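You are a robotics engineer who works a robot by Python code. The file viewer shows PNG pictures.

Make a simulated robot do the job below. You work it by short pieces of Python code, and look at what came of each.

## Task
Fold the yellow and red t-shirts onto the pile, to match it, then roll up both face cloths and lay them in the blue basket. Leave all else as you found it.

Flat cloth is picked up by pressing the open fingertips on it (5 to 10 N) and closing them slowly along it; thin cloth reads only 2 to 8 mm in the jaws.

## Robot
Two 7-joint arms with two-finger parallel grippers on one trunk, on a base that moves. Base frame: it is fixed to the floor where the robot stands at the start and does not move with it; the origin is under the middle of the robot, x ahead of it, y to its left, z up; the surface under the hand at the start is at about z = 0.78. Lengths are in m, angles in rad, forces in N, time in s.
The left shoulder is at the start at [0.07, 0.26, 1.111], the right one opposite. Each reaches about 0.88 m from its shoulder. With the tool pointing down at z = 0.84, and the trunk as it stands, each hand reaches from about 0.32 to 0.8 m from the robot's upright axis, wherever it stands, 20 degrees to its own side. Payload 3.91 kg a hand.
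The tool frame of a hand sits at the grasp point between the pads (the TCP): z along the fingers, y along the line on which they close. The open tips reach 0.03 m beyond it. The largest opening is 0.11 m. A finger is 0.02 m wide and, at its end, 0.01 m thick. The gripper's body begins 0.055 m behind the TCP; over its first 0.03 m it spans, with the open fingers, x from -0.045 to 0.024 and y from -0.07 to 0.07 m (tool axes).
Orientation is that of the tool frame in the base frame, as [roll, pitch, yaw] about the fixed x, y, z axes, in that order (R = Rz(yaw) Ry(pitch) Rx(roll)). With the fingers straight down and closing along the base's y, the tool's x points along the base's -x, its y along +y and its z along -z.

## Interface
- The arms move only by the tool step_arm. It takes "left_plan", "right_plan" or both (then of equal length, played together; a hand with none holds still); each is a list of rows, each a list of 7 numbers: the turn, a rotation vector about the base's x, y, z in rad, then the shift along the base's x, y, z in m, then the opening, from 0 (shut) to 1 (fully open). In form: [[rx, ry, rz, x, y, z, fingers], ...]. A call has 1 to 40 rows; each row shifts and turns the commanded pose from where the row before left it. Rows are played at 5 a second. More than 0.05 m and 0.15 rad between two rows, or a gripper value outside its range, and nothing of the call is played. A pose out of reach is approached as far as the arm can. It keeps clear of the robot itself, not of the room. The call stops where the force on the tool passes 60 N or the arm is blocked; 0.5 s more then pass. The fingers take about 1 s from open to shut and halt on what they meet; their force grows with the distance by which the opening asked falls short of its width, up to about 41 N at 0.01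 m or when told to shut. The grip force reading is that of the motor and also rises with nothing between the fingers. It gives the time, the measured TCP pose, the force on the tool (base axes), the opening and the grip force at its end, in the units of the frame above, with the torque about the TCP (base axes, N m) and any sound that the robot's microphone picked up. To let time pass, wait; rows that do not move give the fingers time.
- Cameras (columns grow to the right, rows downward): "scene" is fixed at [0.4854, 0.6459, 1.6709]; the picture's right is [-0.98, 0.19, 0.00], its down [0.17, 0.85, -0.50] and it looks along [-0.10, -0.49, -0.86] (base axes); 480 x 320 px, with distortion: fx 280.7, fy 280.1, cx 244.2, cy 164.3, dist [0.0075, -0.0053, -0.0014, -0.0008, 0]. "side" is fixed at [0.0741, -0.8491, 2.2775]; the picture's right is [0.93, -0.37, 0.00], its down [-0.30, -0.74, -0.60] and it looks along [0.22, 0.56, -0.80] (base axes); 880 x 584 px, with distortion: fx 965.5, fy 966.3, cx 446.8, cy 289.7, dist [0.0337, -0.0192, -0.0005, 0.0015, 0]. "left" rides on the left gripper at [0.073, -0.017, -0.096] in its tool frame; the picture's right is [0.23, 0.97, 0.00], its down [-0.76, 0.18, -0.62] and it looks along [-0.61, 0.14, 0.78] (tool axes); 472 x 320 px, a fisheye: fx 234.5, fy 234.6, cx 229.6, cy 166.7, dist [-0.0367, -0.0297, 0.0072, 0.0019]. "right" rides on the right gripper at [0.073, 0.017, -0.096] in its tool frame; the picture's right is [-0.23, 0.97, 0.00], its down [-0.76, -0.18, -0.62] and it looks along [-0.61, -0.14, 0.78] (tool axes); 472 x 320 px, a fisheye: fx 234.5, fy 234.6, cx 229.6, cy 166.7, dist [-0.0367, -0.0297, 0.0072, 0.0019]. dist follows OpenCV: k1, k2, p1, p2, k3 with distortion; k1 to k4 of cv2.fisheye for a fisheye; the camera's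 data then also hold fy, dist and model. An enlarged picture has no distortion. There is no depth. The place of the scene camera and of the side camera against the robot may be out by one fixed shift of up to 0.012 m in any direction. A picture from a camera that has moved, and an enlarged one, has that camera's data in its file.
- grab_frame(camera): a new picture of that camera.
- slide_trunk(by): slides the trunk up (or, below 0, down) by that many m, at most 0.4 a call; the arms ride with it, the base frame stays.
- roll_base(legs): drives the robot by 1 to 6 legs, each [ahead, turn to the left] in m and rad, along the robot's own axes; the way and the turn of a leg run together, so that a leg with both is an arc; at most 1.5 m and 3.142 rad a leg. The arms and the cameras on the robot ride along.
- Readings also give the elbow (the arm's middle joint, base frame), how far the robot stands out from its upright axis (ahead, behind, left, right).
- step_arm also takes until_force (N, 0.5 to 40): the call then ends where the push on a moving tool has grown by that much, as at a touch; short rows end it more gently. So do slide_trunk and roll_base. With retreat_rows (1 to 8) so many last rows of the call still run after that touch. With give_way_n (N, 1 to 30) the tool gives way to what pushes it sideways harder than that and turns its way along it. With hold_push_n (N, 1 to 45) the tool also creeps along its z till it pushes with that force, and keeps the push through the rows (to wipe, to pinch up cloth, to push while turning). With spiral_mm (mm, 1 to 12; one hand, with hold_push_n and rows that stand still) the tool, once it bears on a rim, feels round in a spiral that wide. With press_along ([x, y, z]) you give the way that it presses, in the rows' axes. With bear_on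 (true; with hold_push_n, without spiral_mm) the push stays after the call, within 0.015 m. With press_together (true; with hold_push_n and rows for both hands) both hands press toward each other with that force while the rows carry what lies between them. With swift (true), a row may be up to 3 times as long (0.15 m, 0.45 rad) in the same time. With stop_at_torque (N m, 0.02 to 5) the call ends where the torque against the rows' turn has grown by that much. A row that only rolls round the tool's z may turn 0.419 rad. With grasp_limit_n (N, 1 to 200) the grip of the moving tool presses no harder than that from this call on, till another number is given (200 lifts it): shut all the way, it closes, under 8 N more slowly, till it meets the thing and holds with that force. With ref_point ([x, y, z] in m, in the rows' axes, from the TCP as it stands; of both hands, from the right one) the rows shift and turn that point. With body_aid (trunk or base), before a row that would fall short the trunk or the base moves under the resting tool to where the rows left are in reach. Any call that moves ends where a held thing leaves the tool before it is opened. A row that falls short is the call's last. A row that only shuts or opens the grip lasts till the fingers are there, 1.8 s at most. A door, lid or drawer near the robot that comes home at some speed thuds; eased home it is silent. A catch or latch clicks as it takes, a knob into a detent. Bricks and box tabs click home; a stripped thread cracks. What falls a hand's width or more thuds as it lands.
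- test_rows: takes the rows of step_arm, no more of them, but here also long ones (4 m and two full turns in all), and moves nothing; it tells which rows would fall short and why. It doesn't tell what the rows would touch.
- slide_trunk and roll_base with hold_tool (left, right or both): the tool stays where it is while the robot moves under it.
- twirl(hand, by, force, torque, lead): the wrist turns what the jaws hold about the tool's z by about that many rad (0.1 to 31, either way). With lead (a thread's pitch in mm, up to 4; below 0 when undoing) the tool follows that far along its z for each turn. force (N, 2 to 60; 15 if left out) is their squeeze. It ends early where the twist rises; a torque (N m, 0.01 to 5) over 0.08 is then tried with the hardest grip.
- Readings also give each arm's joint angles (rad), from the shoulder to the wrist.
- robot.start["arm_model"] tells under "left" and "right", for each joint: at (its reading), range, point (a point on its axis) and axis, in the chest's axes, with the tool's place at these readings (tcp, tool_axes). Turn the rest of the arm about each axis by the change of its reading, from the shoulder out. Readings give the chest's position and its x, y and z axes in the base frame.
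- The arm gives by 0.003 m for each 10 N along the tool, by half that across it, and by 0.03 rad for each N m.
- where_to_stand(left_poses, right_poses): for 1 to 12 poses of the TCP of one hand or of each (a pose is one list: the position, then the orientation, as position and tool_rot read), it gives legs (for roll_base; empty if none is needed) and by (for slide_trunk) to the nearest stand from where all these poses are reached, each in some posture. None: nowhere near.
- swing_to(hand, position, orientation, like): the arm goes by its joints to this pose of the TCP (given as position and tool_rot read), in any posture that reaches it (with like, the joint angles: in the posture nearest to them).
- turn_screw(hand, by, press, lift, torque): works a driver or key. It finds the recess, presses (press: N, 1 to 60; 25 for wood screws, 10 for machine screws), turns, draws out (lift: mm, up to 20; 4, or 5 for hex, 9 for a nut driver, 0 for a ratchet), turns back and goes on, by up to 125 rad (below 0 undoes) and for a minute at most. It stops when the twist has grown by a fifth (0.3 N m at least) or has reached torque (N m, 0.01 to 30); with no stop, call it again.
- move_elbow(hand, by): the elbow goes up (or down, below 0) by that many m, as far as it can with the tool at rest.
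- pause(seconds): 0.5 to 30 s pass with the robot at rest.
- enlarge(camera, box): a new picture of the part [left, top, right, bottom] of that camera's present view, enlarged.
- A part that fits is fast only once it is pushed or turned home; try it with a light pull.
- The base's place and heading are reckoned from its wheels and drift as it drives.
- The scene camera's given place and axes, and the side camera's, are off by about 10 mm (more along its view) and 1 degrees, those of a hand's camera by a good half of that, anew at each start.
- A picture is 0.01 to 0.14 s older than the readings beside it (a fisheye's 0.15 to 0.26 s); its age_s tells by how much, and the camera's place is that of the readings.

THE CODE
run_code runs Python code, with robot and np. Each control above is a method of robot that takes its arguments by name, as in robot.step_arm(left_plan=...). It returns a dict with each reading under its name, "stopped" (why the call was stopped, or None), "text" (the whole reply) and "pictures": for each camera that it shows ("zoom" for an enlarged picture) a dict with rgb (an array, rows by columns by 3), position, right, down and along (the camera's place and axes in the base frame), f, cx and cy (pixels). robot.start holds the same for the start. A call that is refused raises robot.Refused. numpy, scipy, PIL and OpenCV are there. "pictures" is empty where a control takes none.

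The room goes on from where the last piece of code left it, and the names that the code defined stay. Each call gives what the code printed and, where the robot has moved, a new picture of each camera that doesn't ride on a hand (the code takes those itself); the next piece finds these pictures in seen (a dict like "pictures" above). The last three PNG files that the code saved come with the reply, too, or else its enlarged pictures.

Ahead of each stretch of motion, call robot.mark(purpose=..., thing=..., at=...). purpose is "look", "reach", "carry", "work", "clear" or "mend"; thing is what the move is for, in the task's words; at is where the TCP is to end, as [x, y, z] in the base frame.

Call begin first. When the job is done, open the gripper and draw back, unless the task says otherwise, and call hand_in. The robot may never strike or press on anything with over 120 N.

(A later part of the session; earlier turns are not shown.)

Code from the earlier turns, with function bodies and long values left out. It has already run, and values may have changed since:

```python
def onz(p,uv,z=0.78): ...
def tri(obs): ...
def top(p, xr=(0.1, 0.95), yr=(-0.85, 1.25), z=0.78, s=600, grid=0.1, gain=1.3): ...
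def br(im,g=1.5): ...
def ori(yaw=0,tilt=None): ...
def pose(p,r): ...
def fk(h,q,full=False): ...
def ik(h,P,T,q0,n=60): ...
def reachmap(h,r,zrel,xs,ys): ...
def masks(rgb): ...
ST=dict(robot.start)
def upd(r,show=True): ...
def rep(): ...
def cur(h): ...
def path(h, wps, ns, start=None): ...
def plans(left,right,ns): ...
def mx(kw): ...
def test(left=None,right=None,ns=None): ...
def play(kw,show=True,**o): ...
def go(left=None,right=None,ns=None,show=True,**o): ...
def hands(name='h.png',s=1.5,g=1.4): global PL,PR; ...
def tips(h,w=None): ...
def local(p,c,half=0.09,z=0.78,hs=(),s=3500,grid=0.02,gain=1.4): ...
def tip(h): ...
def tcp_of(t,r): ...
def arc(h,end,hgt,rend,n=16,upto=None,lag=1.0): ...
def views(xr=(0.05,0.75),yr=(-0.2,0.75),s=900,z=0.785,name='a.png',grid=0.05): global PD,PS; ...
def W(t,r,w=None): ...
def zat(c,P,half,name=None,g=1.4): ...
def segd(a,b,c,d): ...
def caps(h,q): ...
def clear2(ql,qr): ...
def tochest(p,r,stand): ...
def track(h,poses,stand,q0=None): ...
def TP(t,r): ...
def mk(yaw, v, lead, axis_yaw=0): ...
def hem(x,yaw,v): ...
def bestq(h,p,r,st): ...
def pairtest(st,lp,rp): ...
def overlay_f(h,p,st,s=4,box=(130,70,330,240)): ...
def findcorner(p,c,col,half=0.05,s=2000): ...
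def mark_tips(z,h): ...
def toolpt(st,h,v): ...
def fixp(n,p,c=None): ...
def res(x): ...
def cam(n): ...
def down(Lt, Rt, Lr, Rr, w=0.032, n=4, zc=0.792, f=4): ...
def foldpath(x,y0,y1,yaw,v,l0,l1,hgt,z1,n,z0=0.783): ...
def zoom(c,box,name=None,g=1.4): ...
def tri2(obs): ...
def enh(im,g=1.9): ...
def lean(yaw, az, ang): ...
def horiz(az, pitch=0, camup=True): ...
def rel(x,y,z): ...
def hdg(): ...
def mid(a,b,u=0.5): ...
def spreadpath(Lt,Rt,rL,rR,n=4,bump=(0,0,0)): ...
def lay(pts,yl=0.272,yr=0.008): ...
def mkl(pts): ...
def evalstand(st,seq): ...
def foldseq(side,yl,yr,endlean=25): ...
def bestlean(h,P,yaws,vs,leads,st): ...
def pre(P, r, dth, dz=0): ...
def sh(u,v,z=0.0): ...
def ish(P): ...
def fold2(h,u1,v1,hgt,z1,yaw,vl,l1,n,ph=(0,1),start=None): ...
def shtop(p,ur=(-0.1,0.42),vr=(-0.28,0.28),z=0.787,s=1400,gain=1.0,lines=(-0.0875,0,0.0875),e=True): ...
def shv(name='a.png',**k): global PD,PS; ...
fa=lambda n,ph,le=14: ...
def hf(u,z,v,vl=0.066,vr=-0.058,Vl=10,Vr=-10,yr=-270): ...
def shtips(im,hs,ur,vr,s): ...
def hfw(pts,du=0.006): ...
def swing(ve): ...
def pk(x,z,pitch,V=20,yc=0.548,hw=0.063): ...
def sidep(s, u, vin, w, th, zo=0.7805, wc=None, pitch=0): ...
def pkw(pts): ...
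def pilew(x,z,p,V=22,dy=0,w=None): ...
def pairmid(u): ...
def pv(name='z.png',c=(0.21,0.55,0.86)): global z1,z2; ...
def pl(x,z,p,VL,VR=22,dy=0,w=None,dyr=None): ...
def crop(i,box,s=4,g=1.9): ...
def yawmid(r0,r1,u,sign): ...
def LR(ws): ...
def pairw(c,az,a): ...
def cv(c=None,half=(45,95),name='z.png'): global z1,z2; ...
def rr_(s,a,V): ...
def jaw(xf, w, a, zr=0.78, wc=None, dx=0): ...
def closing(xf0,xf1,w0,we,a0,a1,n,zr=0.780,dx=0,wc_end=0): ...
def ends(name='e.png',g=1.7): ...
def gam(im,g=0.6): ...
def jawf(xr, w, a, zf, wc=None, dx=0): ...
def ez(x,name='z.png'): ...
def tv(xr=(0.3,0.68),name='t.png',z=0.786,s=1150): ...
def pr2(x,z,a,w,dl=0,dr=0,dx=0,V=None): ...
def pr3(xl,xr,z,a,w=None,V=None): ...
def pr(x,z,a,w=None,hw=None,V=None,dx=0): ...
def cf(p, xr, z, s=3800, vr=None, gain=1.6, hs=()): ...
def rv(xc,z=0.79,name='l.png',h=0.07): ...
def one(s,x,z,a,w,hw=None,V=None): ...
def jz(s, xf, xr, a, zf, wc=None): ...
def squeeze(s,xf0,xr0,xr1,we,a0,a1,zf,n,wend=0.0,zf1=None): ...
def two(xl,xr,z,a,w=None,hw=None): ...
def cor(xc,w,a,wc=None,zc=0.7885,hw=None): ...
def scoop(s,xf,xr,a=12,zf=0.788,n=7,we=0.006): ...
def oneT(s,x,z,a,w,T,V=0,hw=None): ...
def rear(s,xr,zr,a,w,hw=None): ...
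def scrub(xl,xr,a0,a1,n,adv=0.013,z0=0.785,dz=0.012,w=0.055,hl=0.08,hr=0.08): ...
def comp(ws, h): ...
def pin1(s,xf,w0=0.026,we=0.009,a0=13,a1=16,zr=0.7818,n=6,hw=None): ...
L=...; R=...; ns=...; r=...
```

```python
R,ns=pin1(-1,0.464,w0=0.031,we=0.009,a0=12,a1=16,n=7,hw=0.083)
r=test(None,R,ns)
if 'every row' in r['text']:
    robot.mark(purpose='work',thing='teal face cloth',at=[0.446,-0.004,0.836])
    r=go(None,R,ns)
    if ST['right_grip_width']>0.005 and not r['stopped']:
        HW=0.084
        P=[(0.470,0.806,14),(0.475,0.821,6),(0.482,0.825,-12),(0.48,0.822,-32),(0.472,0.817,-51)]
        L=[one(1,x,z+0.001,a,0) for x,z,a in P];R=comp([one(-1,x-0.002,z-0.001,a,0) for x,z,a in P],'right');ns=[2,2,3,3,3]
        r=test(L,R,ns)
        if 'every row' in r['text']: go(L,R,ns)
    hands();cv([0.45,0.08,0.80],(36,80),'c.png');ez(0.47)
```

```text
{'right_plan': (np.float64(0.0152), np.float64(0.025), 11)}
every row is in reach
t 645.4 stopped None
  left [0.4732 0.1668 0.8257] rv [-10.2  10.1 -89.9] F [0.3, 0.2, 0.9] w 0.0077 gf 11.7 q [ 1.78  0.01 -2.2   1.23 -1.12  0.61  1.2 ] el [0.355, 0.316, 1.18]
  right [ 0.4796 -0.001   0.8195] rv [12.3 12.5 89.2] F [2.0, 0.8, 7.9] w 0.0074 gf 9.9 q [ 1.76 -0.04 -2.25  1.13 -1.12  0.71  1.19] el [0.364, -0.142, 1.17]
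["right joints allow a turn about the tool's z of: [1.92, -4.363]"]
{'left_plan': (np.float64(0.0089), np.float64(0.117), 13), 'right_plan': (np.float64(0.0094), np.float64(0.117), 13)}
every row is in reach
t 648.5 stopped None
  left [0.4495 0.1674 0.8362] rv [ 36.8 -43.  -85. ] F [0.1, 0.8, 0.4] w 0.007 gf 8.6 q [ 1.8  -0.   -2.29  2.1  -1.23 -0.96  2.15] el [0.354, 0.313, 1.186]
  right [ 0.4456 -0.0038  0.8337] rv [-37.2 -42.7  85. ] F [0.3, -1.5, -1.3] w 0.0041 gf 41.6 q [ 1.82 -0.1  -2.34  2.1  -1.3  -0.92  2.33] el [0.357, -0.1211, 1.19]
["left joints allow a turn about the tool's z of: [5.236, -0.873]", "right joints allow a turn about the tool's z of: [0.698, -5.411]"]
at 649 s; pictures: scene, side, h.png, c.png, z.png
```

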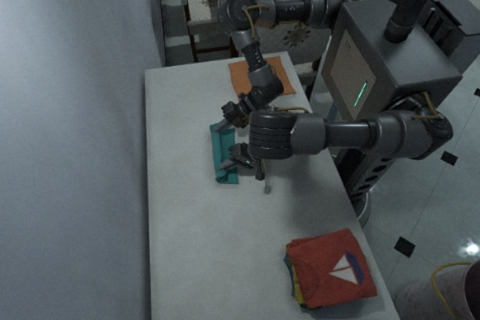

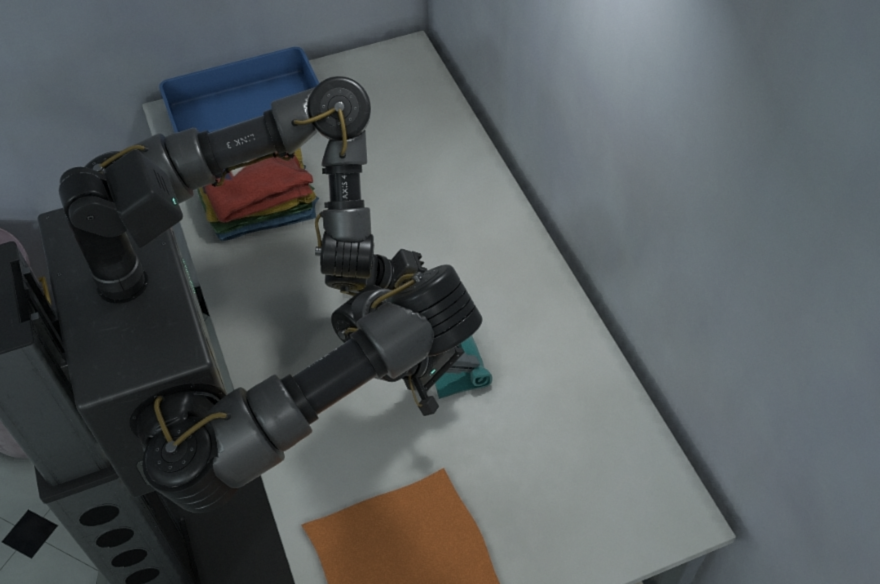

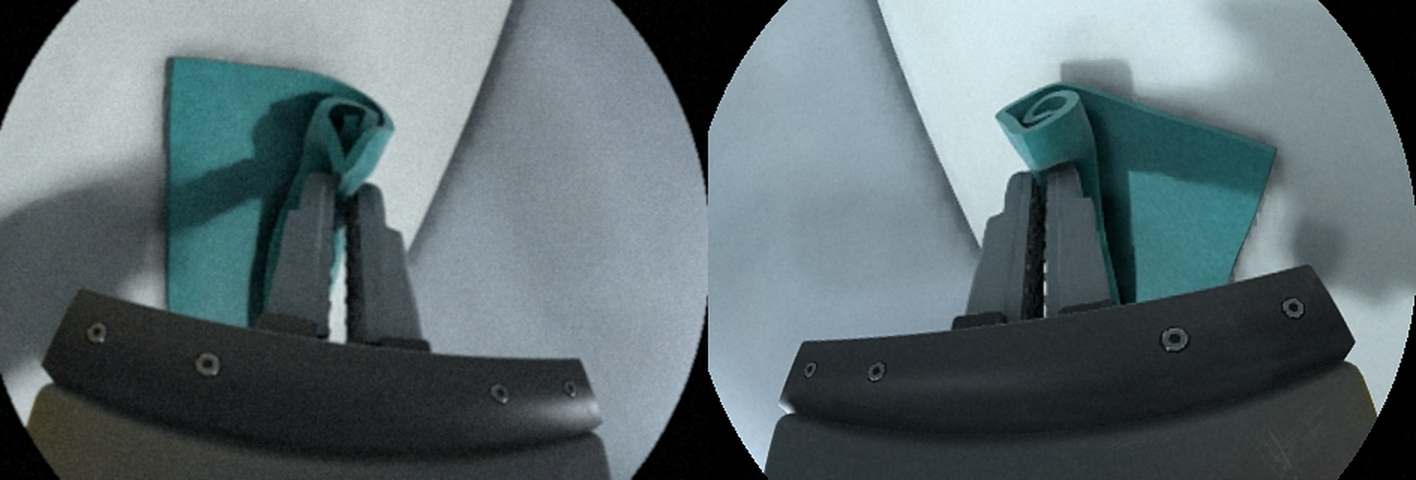

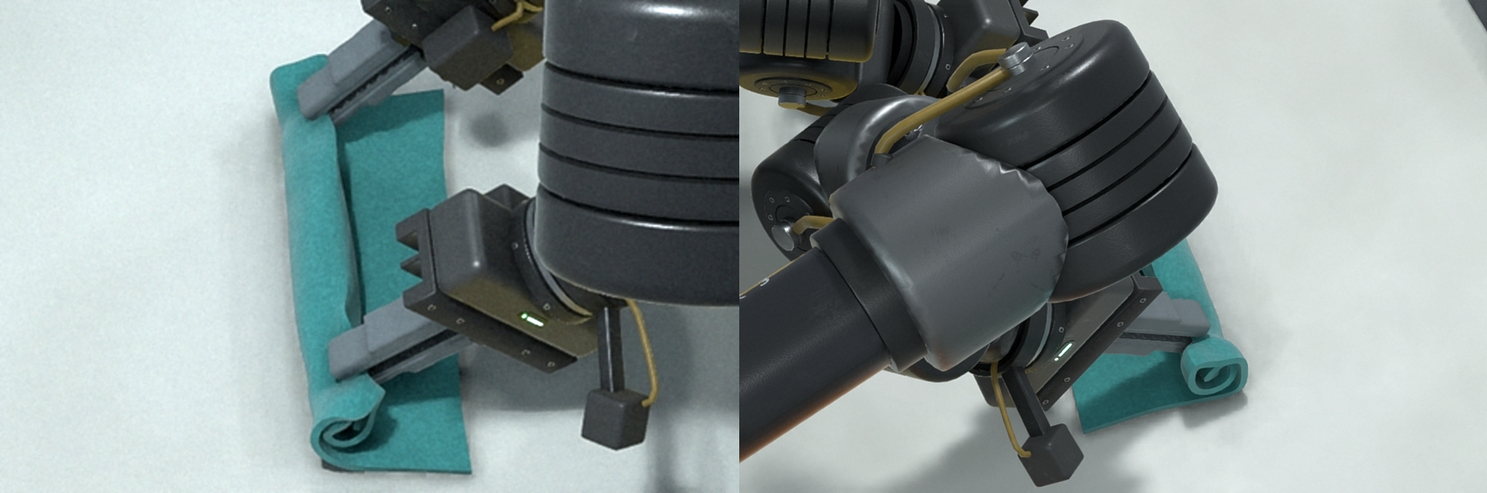

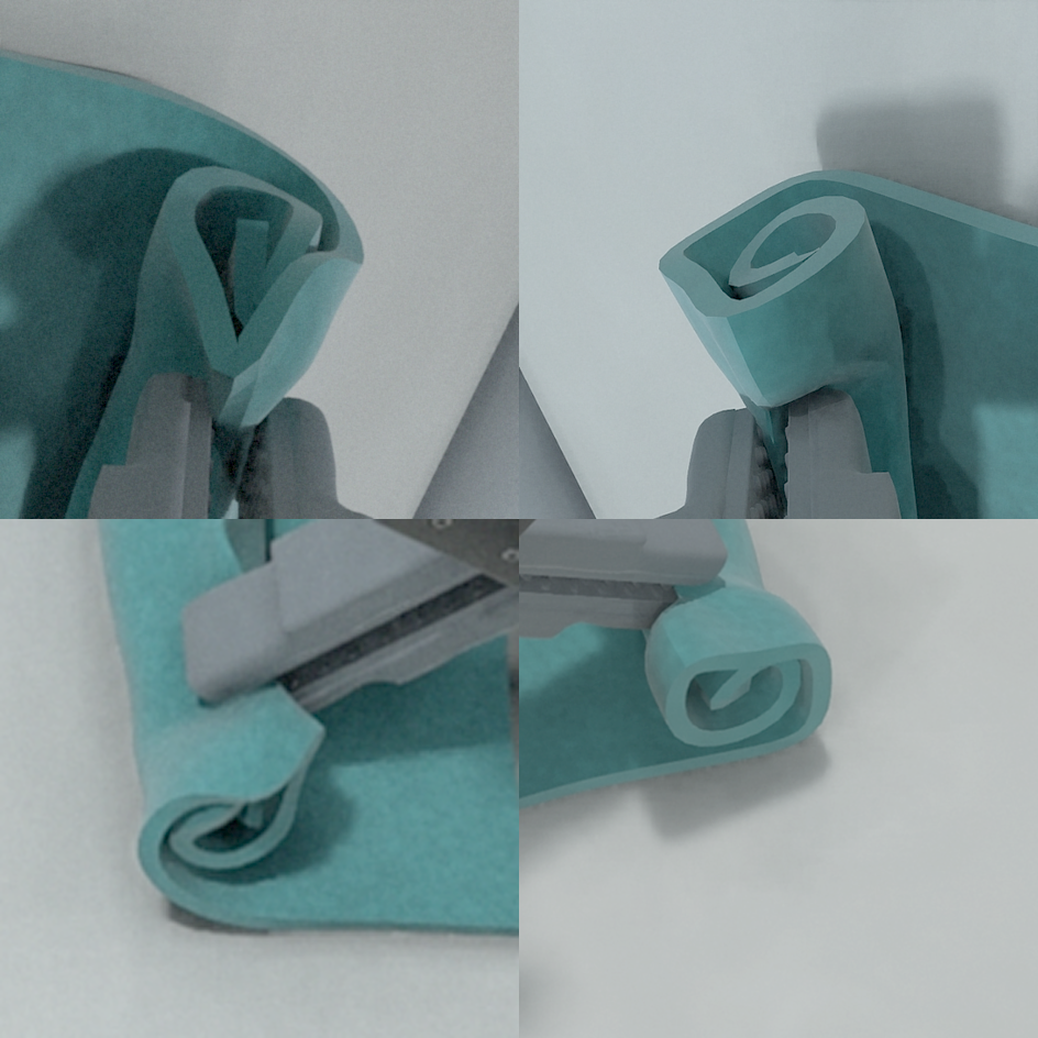

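```python
L=[one(1,x,z,-51,0) for x,z in[(0.469,0.810),(0.459,0.805),(0.448,0.802)]]
R=[one(-1,x,z,-51,0) for x,z in[(0.466,0.809),(0.455,0.806),(0.442,0.8025)]];ns=[2,2,2]
r=test(L,R,ns)
if 'every row' in r['text']:
    robot.mark(purpose='work',thing='teal face cloth',at=[0.425,0.168,0.821])
    go(L,R,ns);hands();cv([0.44,0.08,0.80],(36,80),'c.png');ez(0.455)
```

```text
{'left_plan': (np.float64(0.0061), np.float64(0.003), 6), 'right_plan': (np.float64(0.007), np.float64(0.003), 6)}
every row is in reach
t 650.3 stopped None
  left [0.4244 0.1683 0.8211] rv [ 37.3 -42.7 -85.3] F [-0.1, 0.7, 1.1] w 0.0072 gf 9.1 q [ 1.8  -0.14 -2.4   2.16 -1.32 -0.98  2.43] el [0.349, 0.263, 1.181]
  right [ 0.4186 -0.0047  0.8224] rv [-37.  -43.3  85.2] F [0.6, -1.1, -1.2] w 0.0041 gf 40.8 q [ 1.82 -0.24 -2.44  2.17 -1.37 -0.94  2.6 ] el [0.346, -0.074, 1.185]
["left joints allow a turn about the tool's z of: [5.411, -0.524]", "right joints allow a turn about the tool's z of: [0.349, -5.585]"]
at 650 s; pictures: scene, side, h.png, c.png, z.png
```

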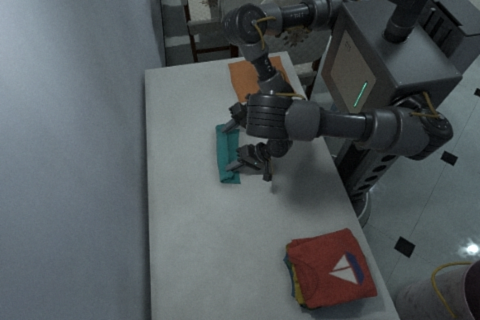

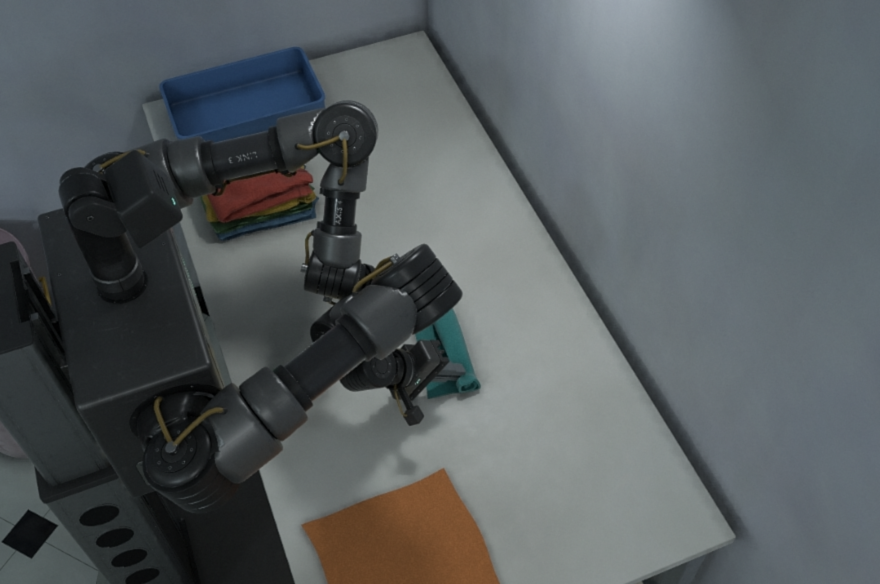

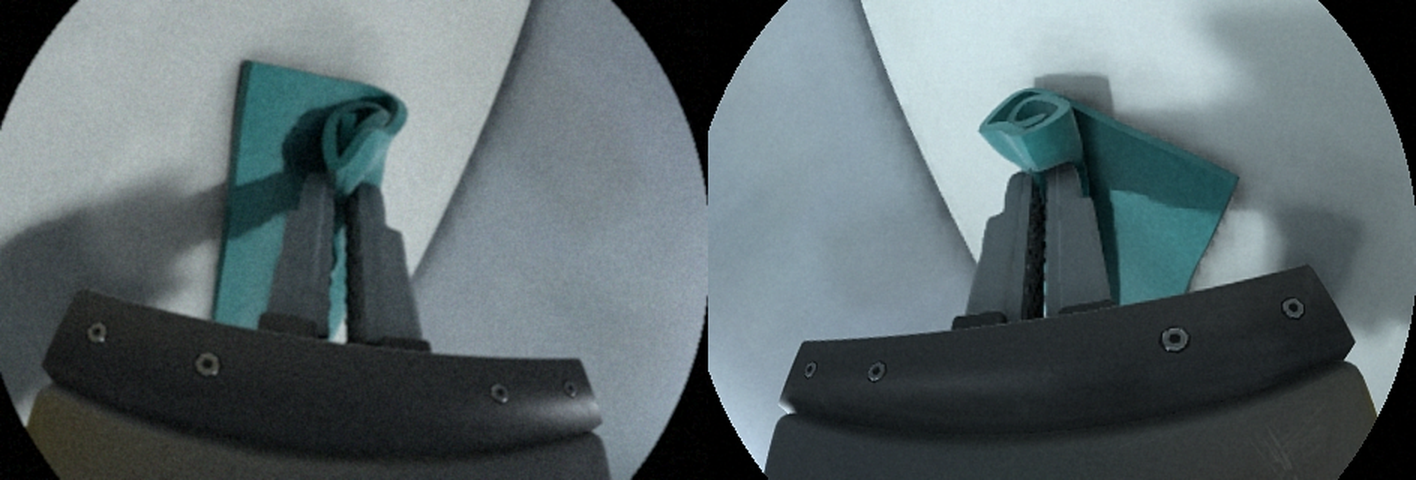

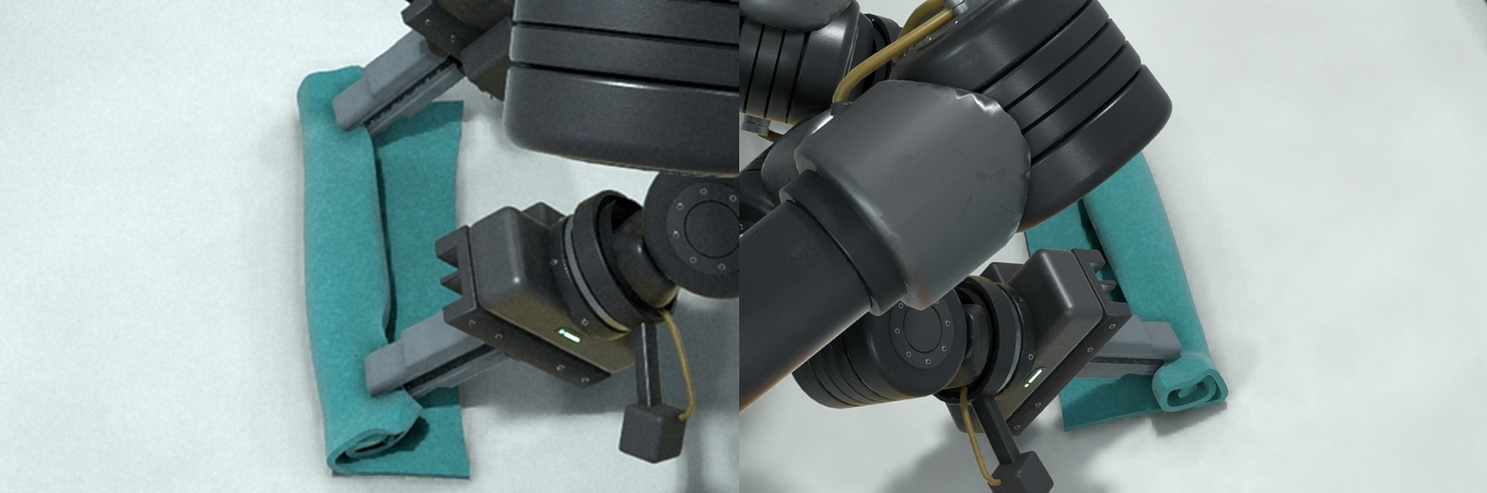

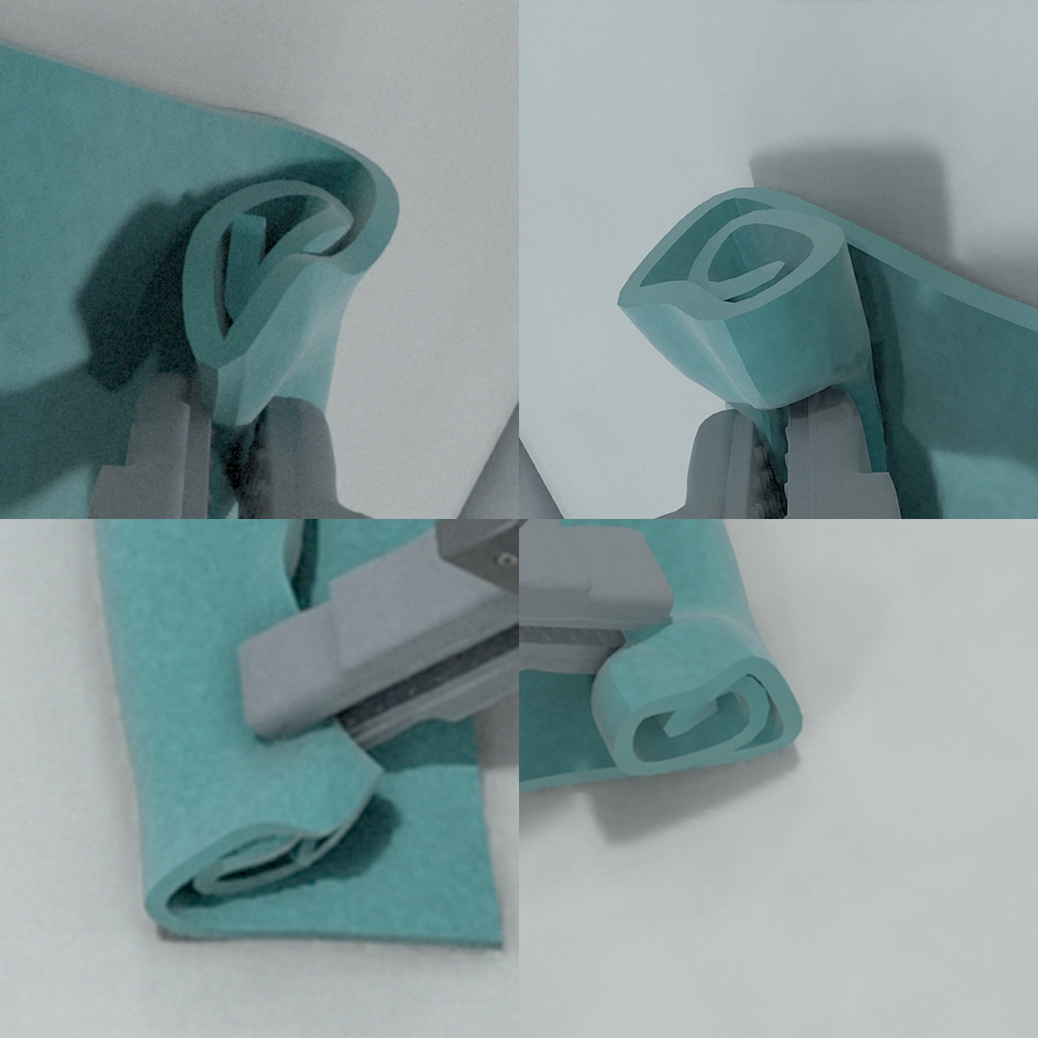

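```python
R=[one(-1,0.447,0.8095,-50,0.022),one(-1,0.431,0.811,-43,0.024),one(-1,0.429,0.831,-32,0.026),one(-1,0.447,0.841,-10,0.028),one(-1,0.464,0.831,9,0.032,0.082)]
ns=[3,2,2,3,3]
r=test(None,R,ns)
if 'every row' in r['text']:
    robot.mark(purpose='reach',thing='teal face cloth',at=[0.469,0.0,0.861])
    go(None,R,ns);hands();rv(0.44,0.79,h=0.07);ez(0.46)
```

```text
{'right_plan': (np.float64(0.0127), np.float64(0.128), 13)}
every row is in reach
t 653.4 stopped None
  left [0.4246 0.1683 0.821 ] rv [ 37.2 -42.6 -85.3] F [-0.4, 0.9, 1.5] w 0.0072 gf 8.8 q [ 1.8  -0.14 -2.4   2.16 -1.32 -0.98  2.42] el [0.349, 0.263, 1.181]
  right [ 4.693e-01 -3.000e-04  8.596e-01] rv [ 7.4  7.3 89.9] F [0.4, 0.5, 0.3] w 0.032 gf 0.1 q [ 1.88  0.04 -2.2   1.38 -1.04  0.58  1.37] el [0.356, -0.171, 1.218]
["right joints allow a turn about the tool's z of: [1.745, -4.538]"]
at 654 s; pictures: scene, side, h.png, l.png, z.png
```

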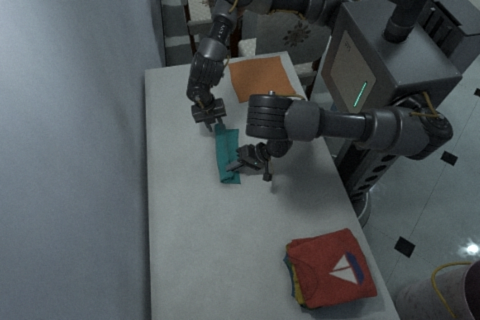

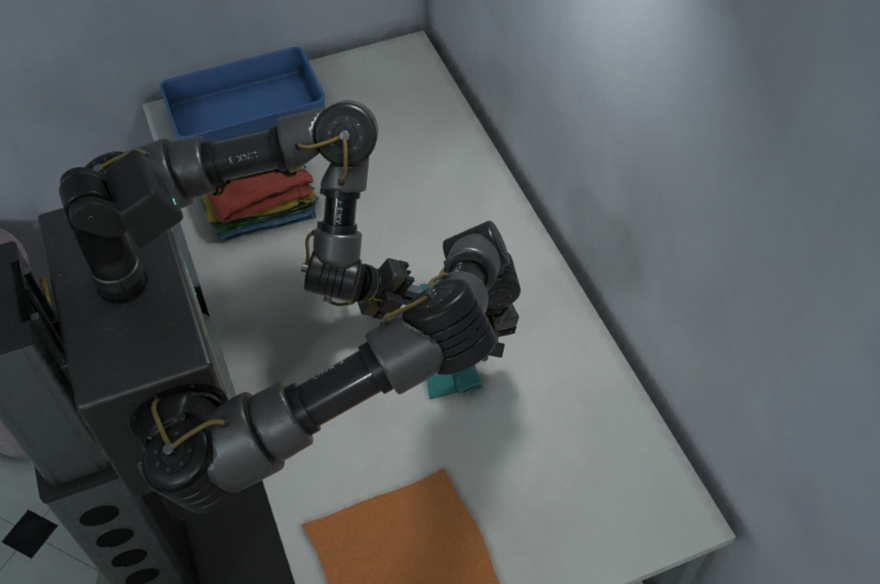

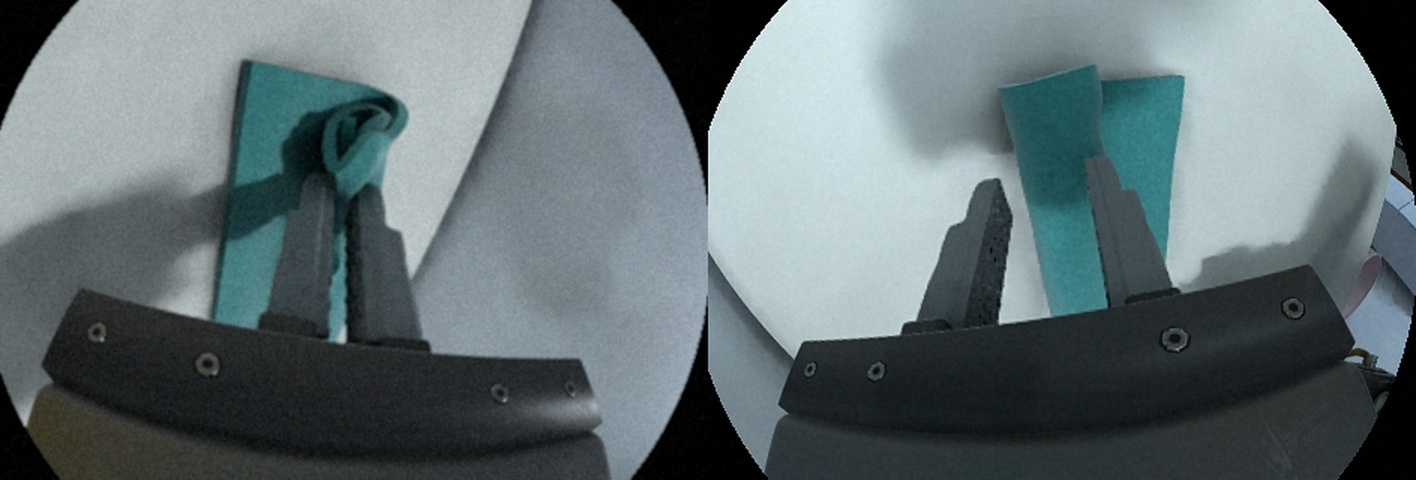

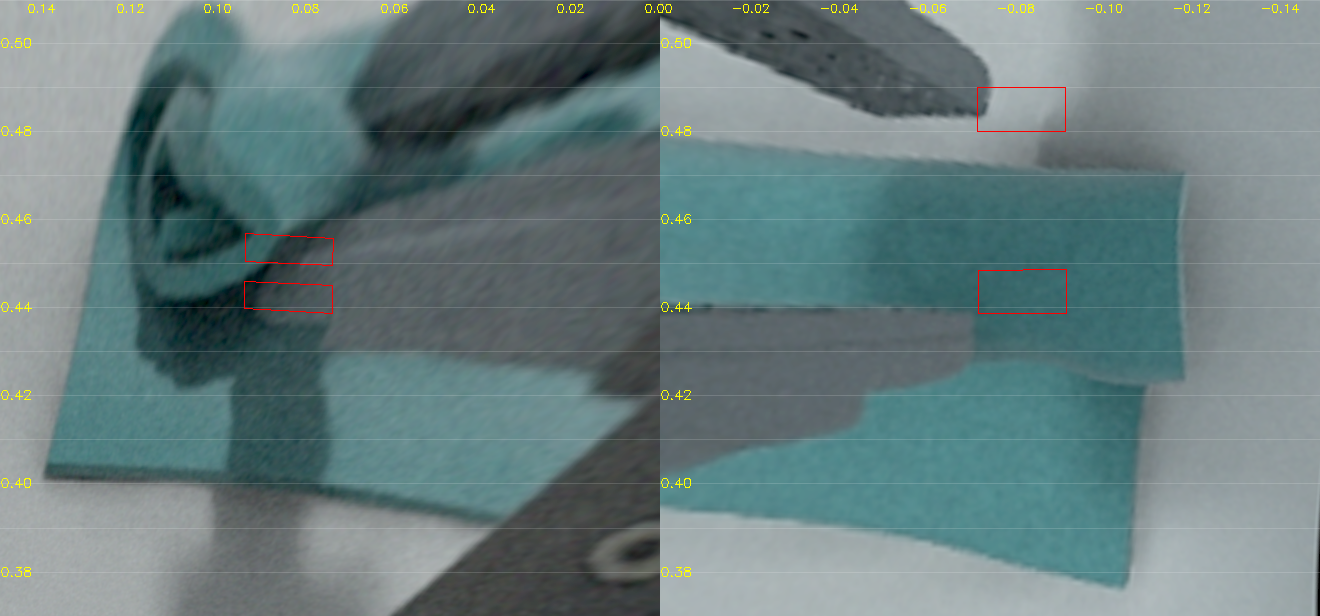

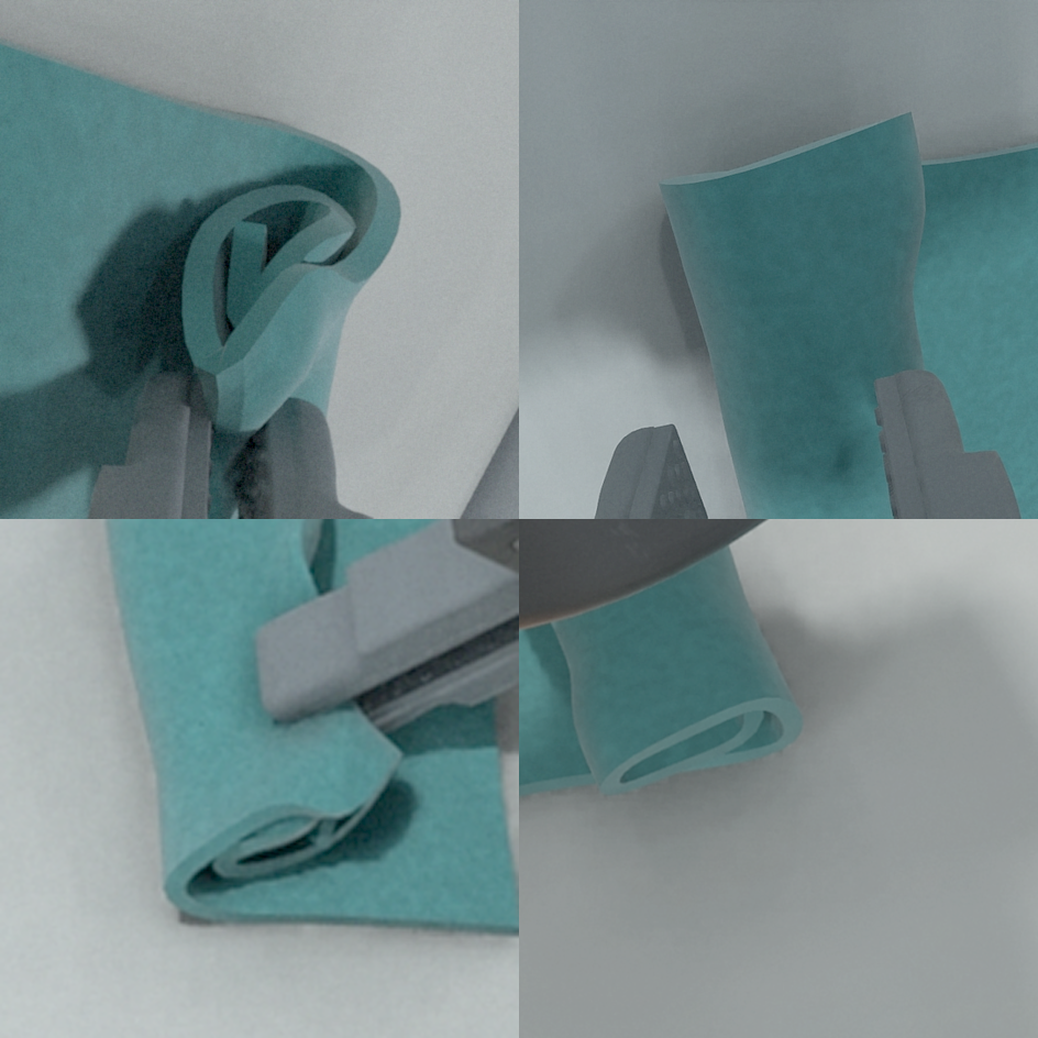

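```python
R,ns=pin1(-1,0.445,w0=0.033,we=0.010,a0=12,a1=17,zr=0.7815,n=7,hw=0.081)
r=test(None,R,ns)
if 'every row' in r['text']:
    robot.mark(purpose='work',thing='teal face cloth',at=[0.461,0.001,0.817])
    r=go(None,R,ns)
    if ST['right_grip_width']>0.005 and not r['stopped']:
        L=[one(1,0.453,0.8095,-50,0.022),one(1,0.434,0.811,-43,0.024),one(1,0.432,0.831,-32,0.026),one(1,0.451,0.841,-10,0.028),one(1,0.468,0.831,9,0.032,0.084)]
        R=comp([one(-1,0.448,0.797,13,0,0.081)]*5,'right');ns=[3,2,2,3,3]
        r=test(L,R,ns)
        if 'every row' in r['text']:
            robot.mark(purpose='reach',thing='teal face cloth',at=[0.473,0.166,0.861])
            go(L,R,ns)
    hands();rv(0.44,0.79,h=0.07);ez(0.46)
```

```text
{'right_plan': (np.float64(0.015), np.float64(0.029), 11)}
every row is in reach
t 656.2 stopped None
  left [0.424  0.1685 0.8212] rv [ 37.3 -42.7 -85.3] F [-0.5, 0.2, 1.3] w 0.0072 gf 9.1 q [ 1.8  -0.14 -2.4   2.16 -1.32 -0.98  2.42] el [0.349, 0.264, 1.181]
  right [0.4607 0.0015 0.8206] rv [13.1 13.1 89. ] F [2.9, 0.3, 11.3] w 0.0103 gf 39.5 q [ 1.78 -0.02 -2.25  1.24 -1.06  0.7   1.29] el [0.363, -0.152, 1.18]
["right joints allow a turn about the tool's z of: [1.92, -4.538]"]
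{'left_plan': (np.float64(0.0129), np.float64(0.128), 13), 'right_plan': (np.float64(0.0055), np.float64(0.022), 13)}
every row is in reach
t 659.9 stopped None
  left [0.4732 0.1663 0.8602] rv [ -6.8   7.  -89.7] F [0.1, 0.6, 0.0] w 0.0322 gf 0.1 q [ 1.87  0.04 -2.18  1.35 -1.09  0.56  1.29] el [0.348, 0.328, 1.213]
  right [4.540e-01 8.000e-04 8.254e-01] rv [10.1 10.3 89.7] F [0.4, 0.2, 2.6] w 0.0099 gf 37.9 q [ 1.81  0.03 -2.2   1.36 -1.05  0.58  1.36] el [0.363, -0.168, 1.19]
["left joints allow a turn about the tool's z of: [4.538, -1.745]", "right joints allow a turn about the tool's z of: [1.745, -4.538]"]
at 660 s; pictures: scene, side, h.png, l.png, z.png
```

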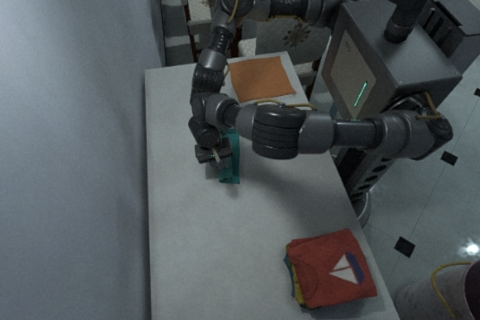

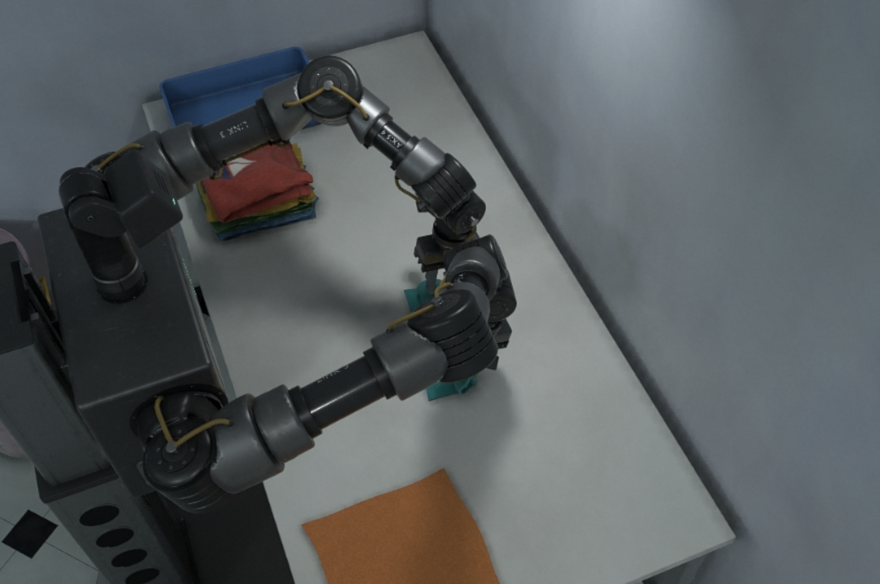

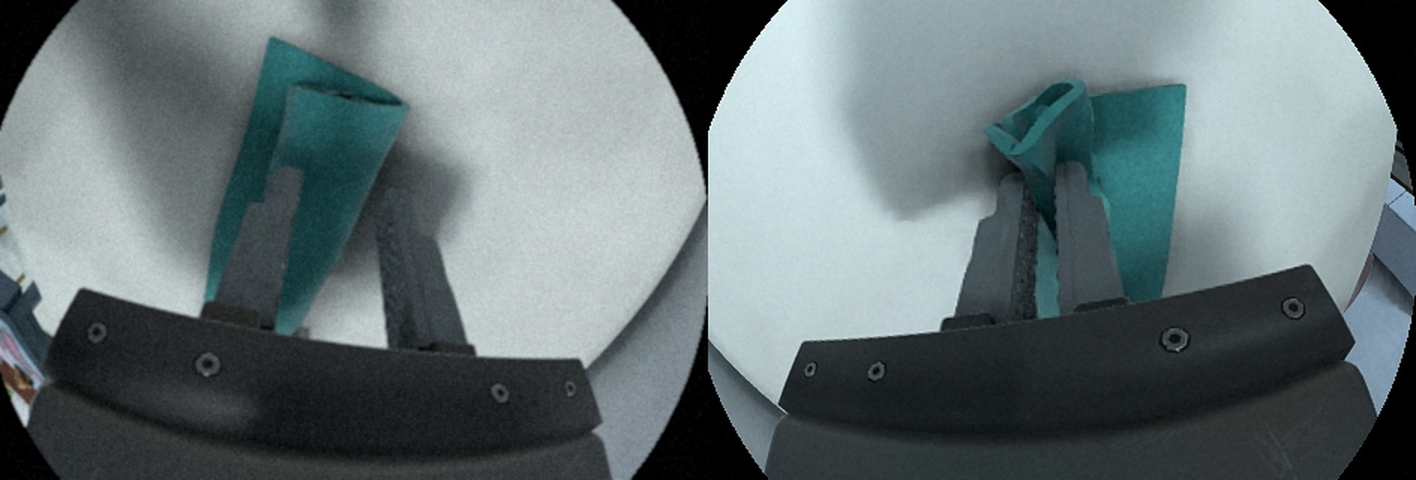

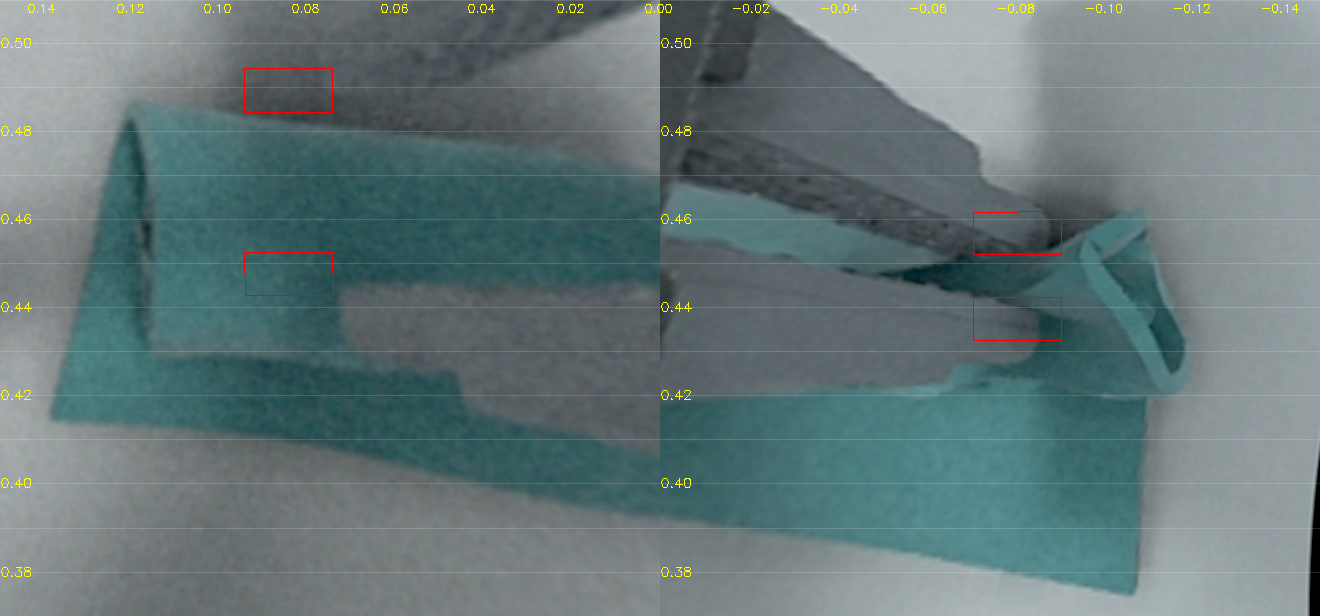

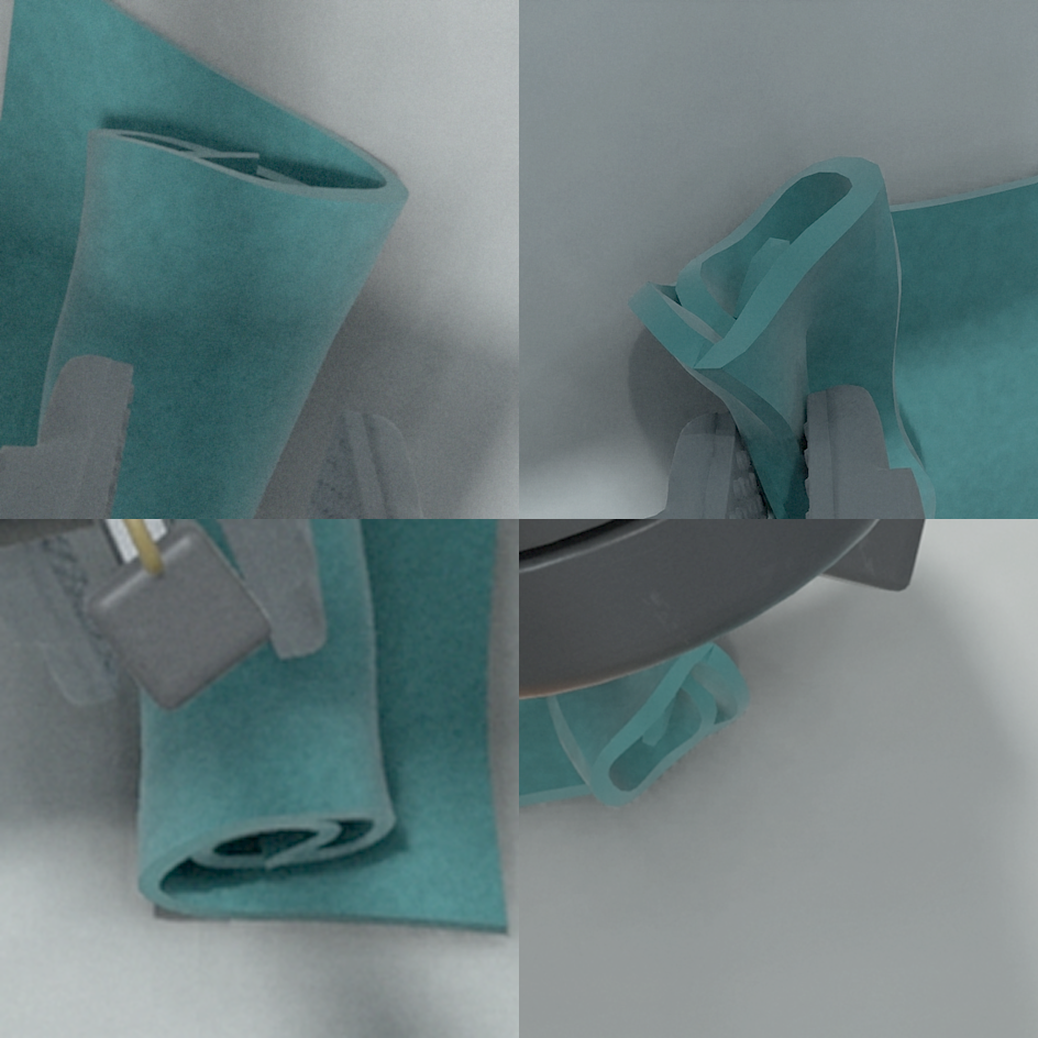

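```python
P=[(0.456,0.807,8),(0.467,0.815,-12),(0.467,0.815,-32),(0.461,0.812,-50),(0.455,0.806,-51),(0.446,0.803,-51),(0.438,0.802,-51)]
R=comp([one(-1,x,z,a,0,0.081) for x,z,a in P],'right');ns=[2,3,3,3,2,1,1]
r=test(None,R,ns)
if 'every row' in r['text']:
    robot.mark(purpose='work',thing='teal face cloth',at=[0.415,-0.001,0.821])
    go(None,R,ns);hands();rv(0.44,0.79,h=0.07);ez(0.455)
```

```text
{'right_plan': (np.float64(0.0095), np.float64(0.117), 15)}
every row is in reach
t 663.3 stopped None
  left [0.4732 0.1667 0.8602] rv [ -6.8   7.  -89.7] F [-0.1, 0.9, 0.1] w 0.0322 gf 0.1 q [ 1.87  0.04 -2.18  1.35 -1.09  0.56  1.29] el [0.348, 0.328, 1.213]
  right [ 4.146e-01 -6.000e-04  8.216e-01] rv [-37.2 -43.   85.5] F [0.3, -1.2, -0.6] w 0.0083 gf 31.3 q [ 1.81 -0.26 -2.43  2.17 -1.4  -0.92  2.63] el [0.344, -0.067, 1.182]
["right joints allow a turn about the tool's z of: [0.349, -5.585]"]
at 663 s; pictures: scene, side, h.png, l.png, z.png
```

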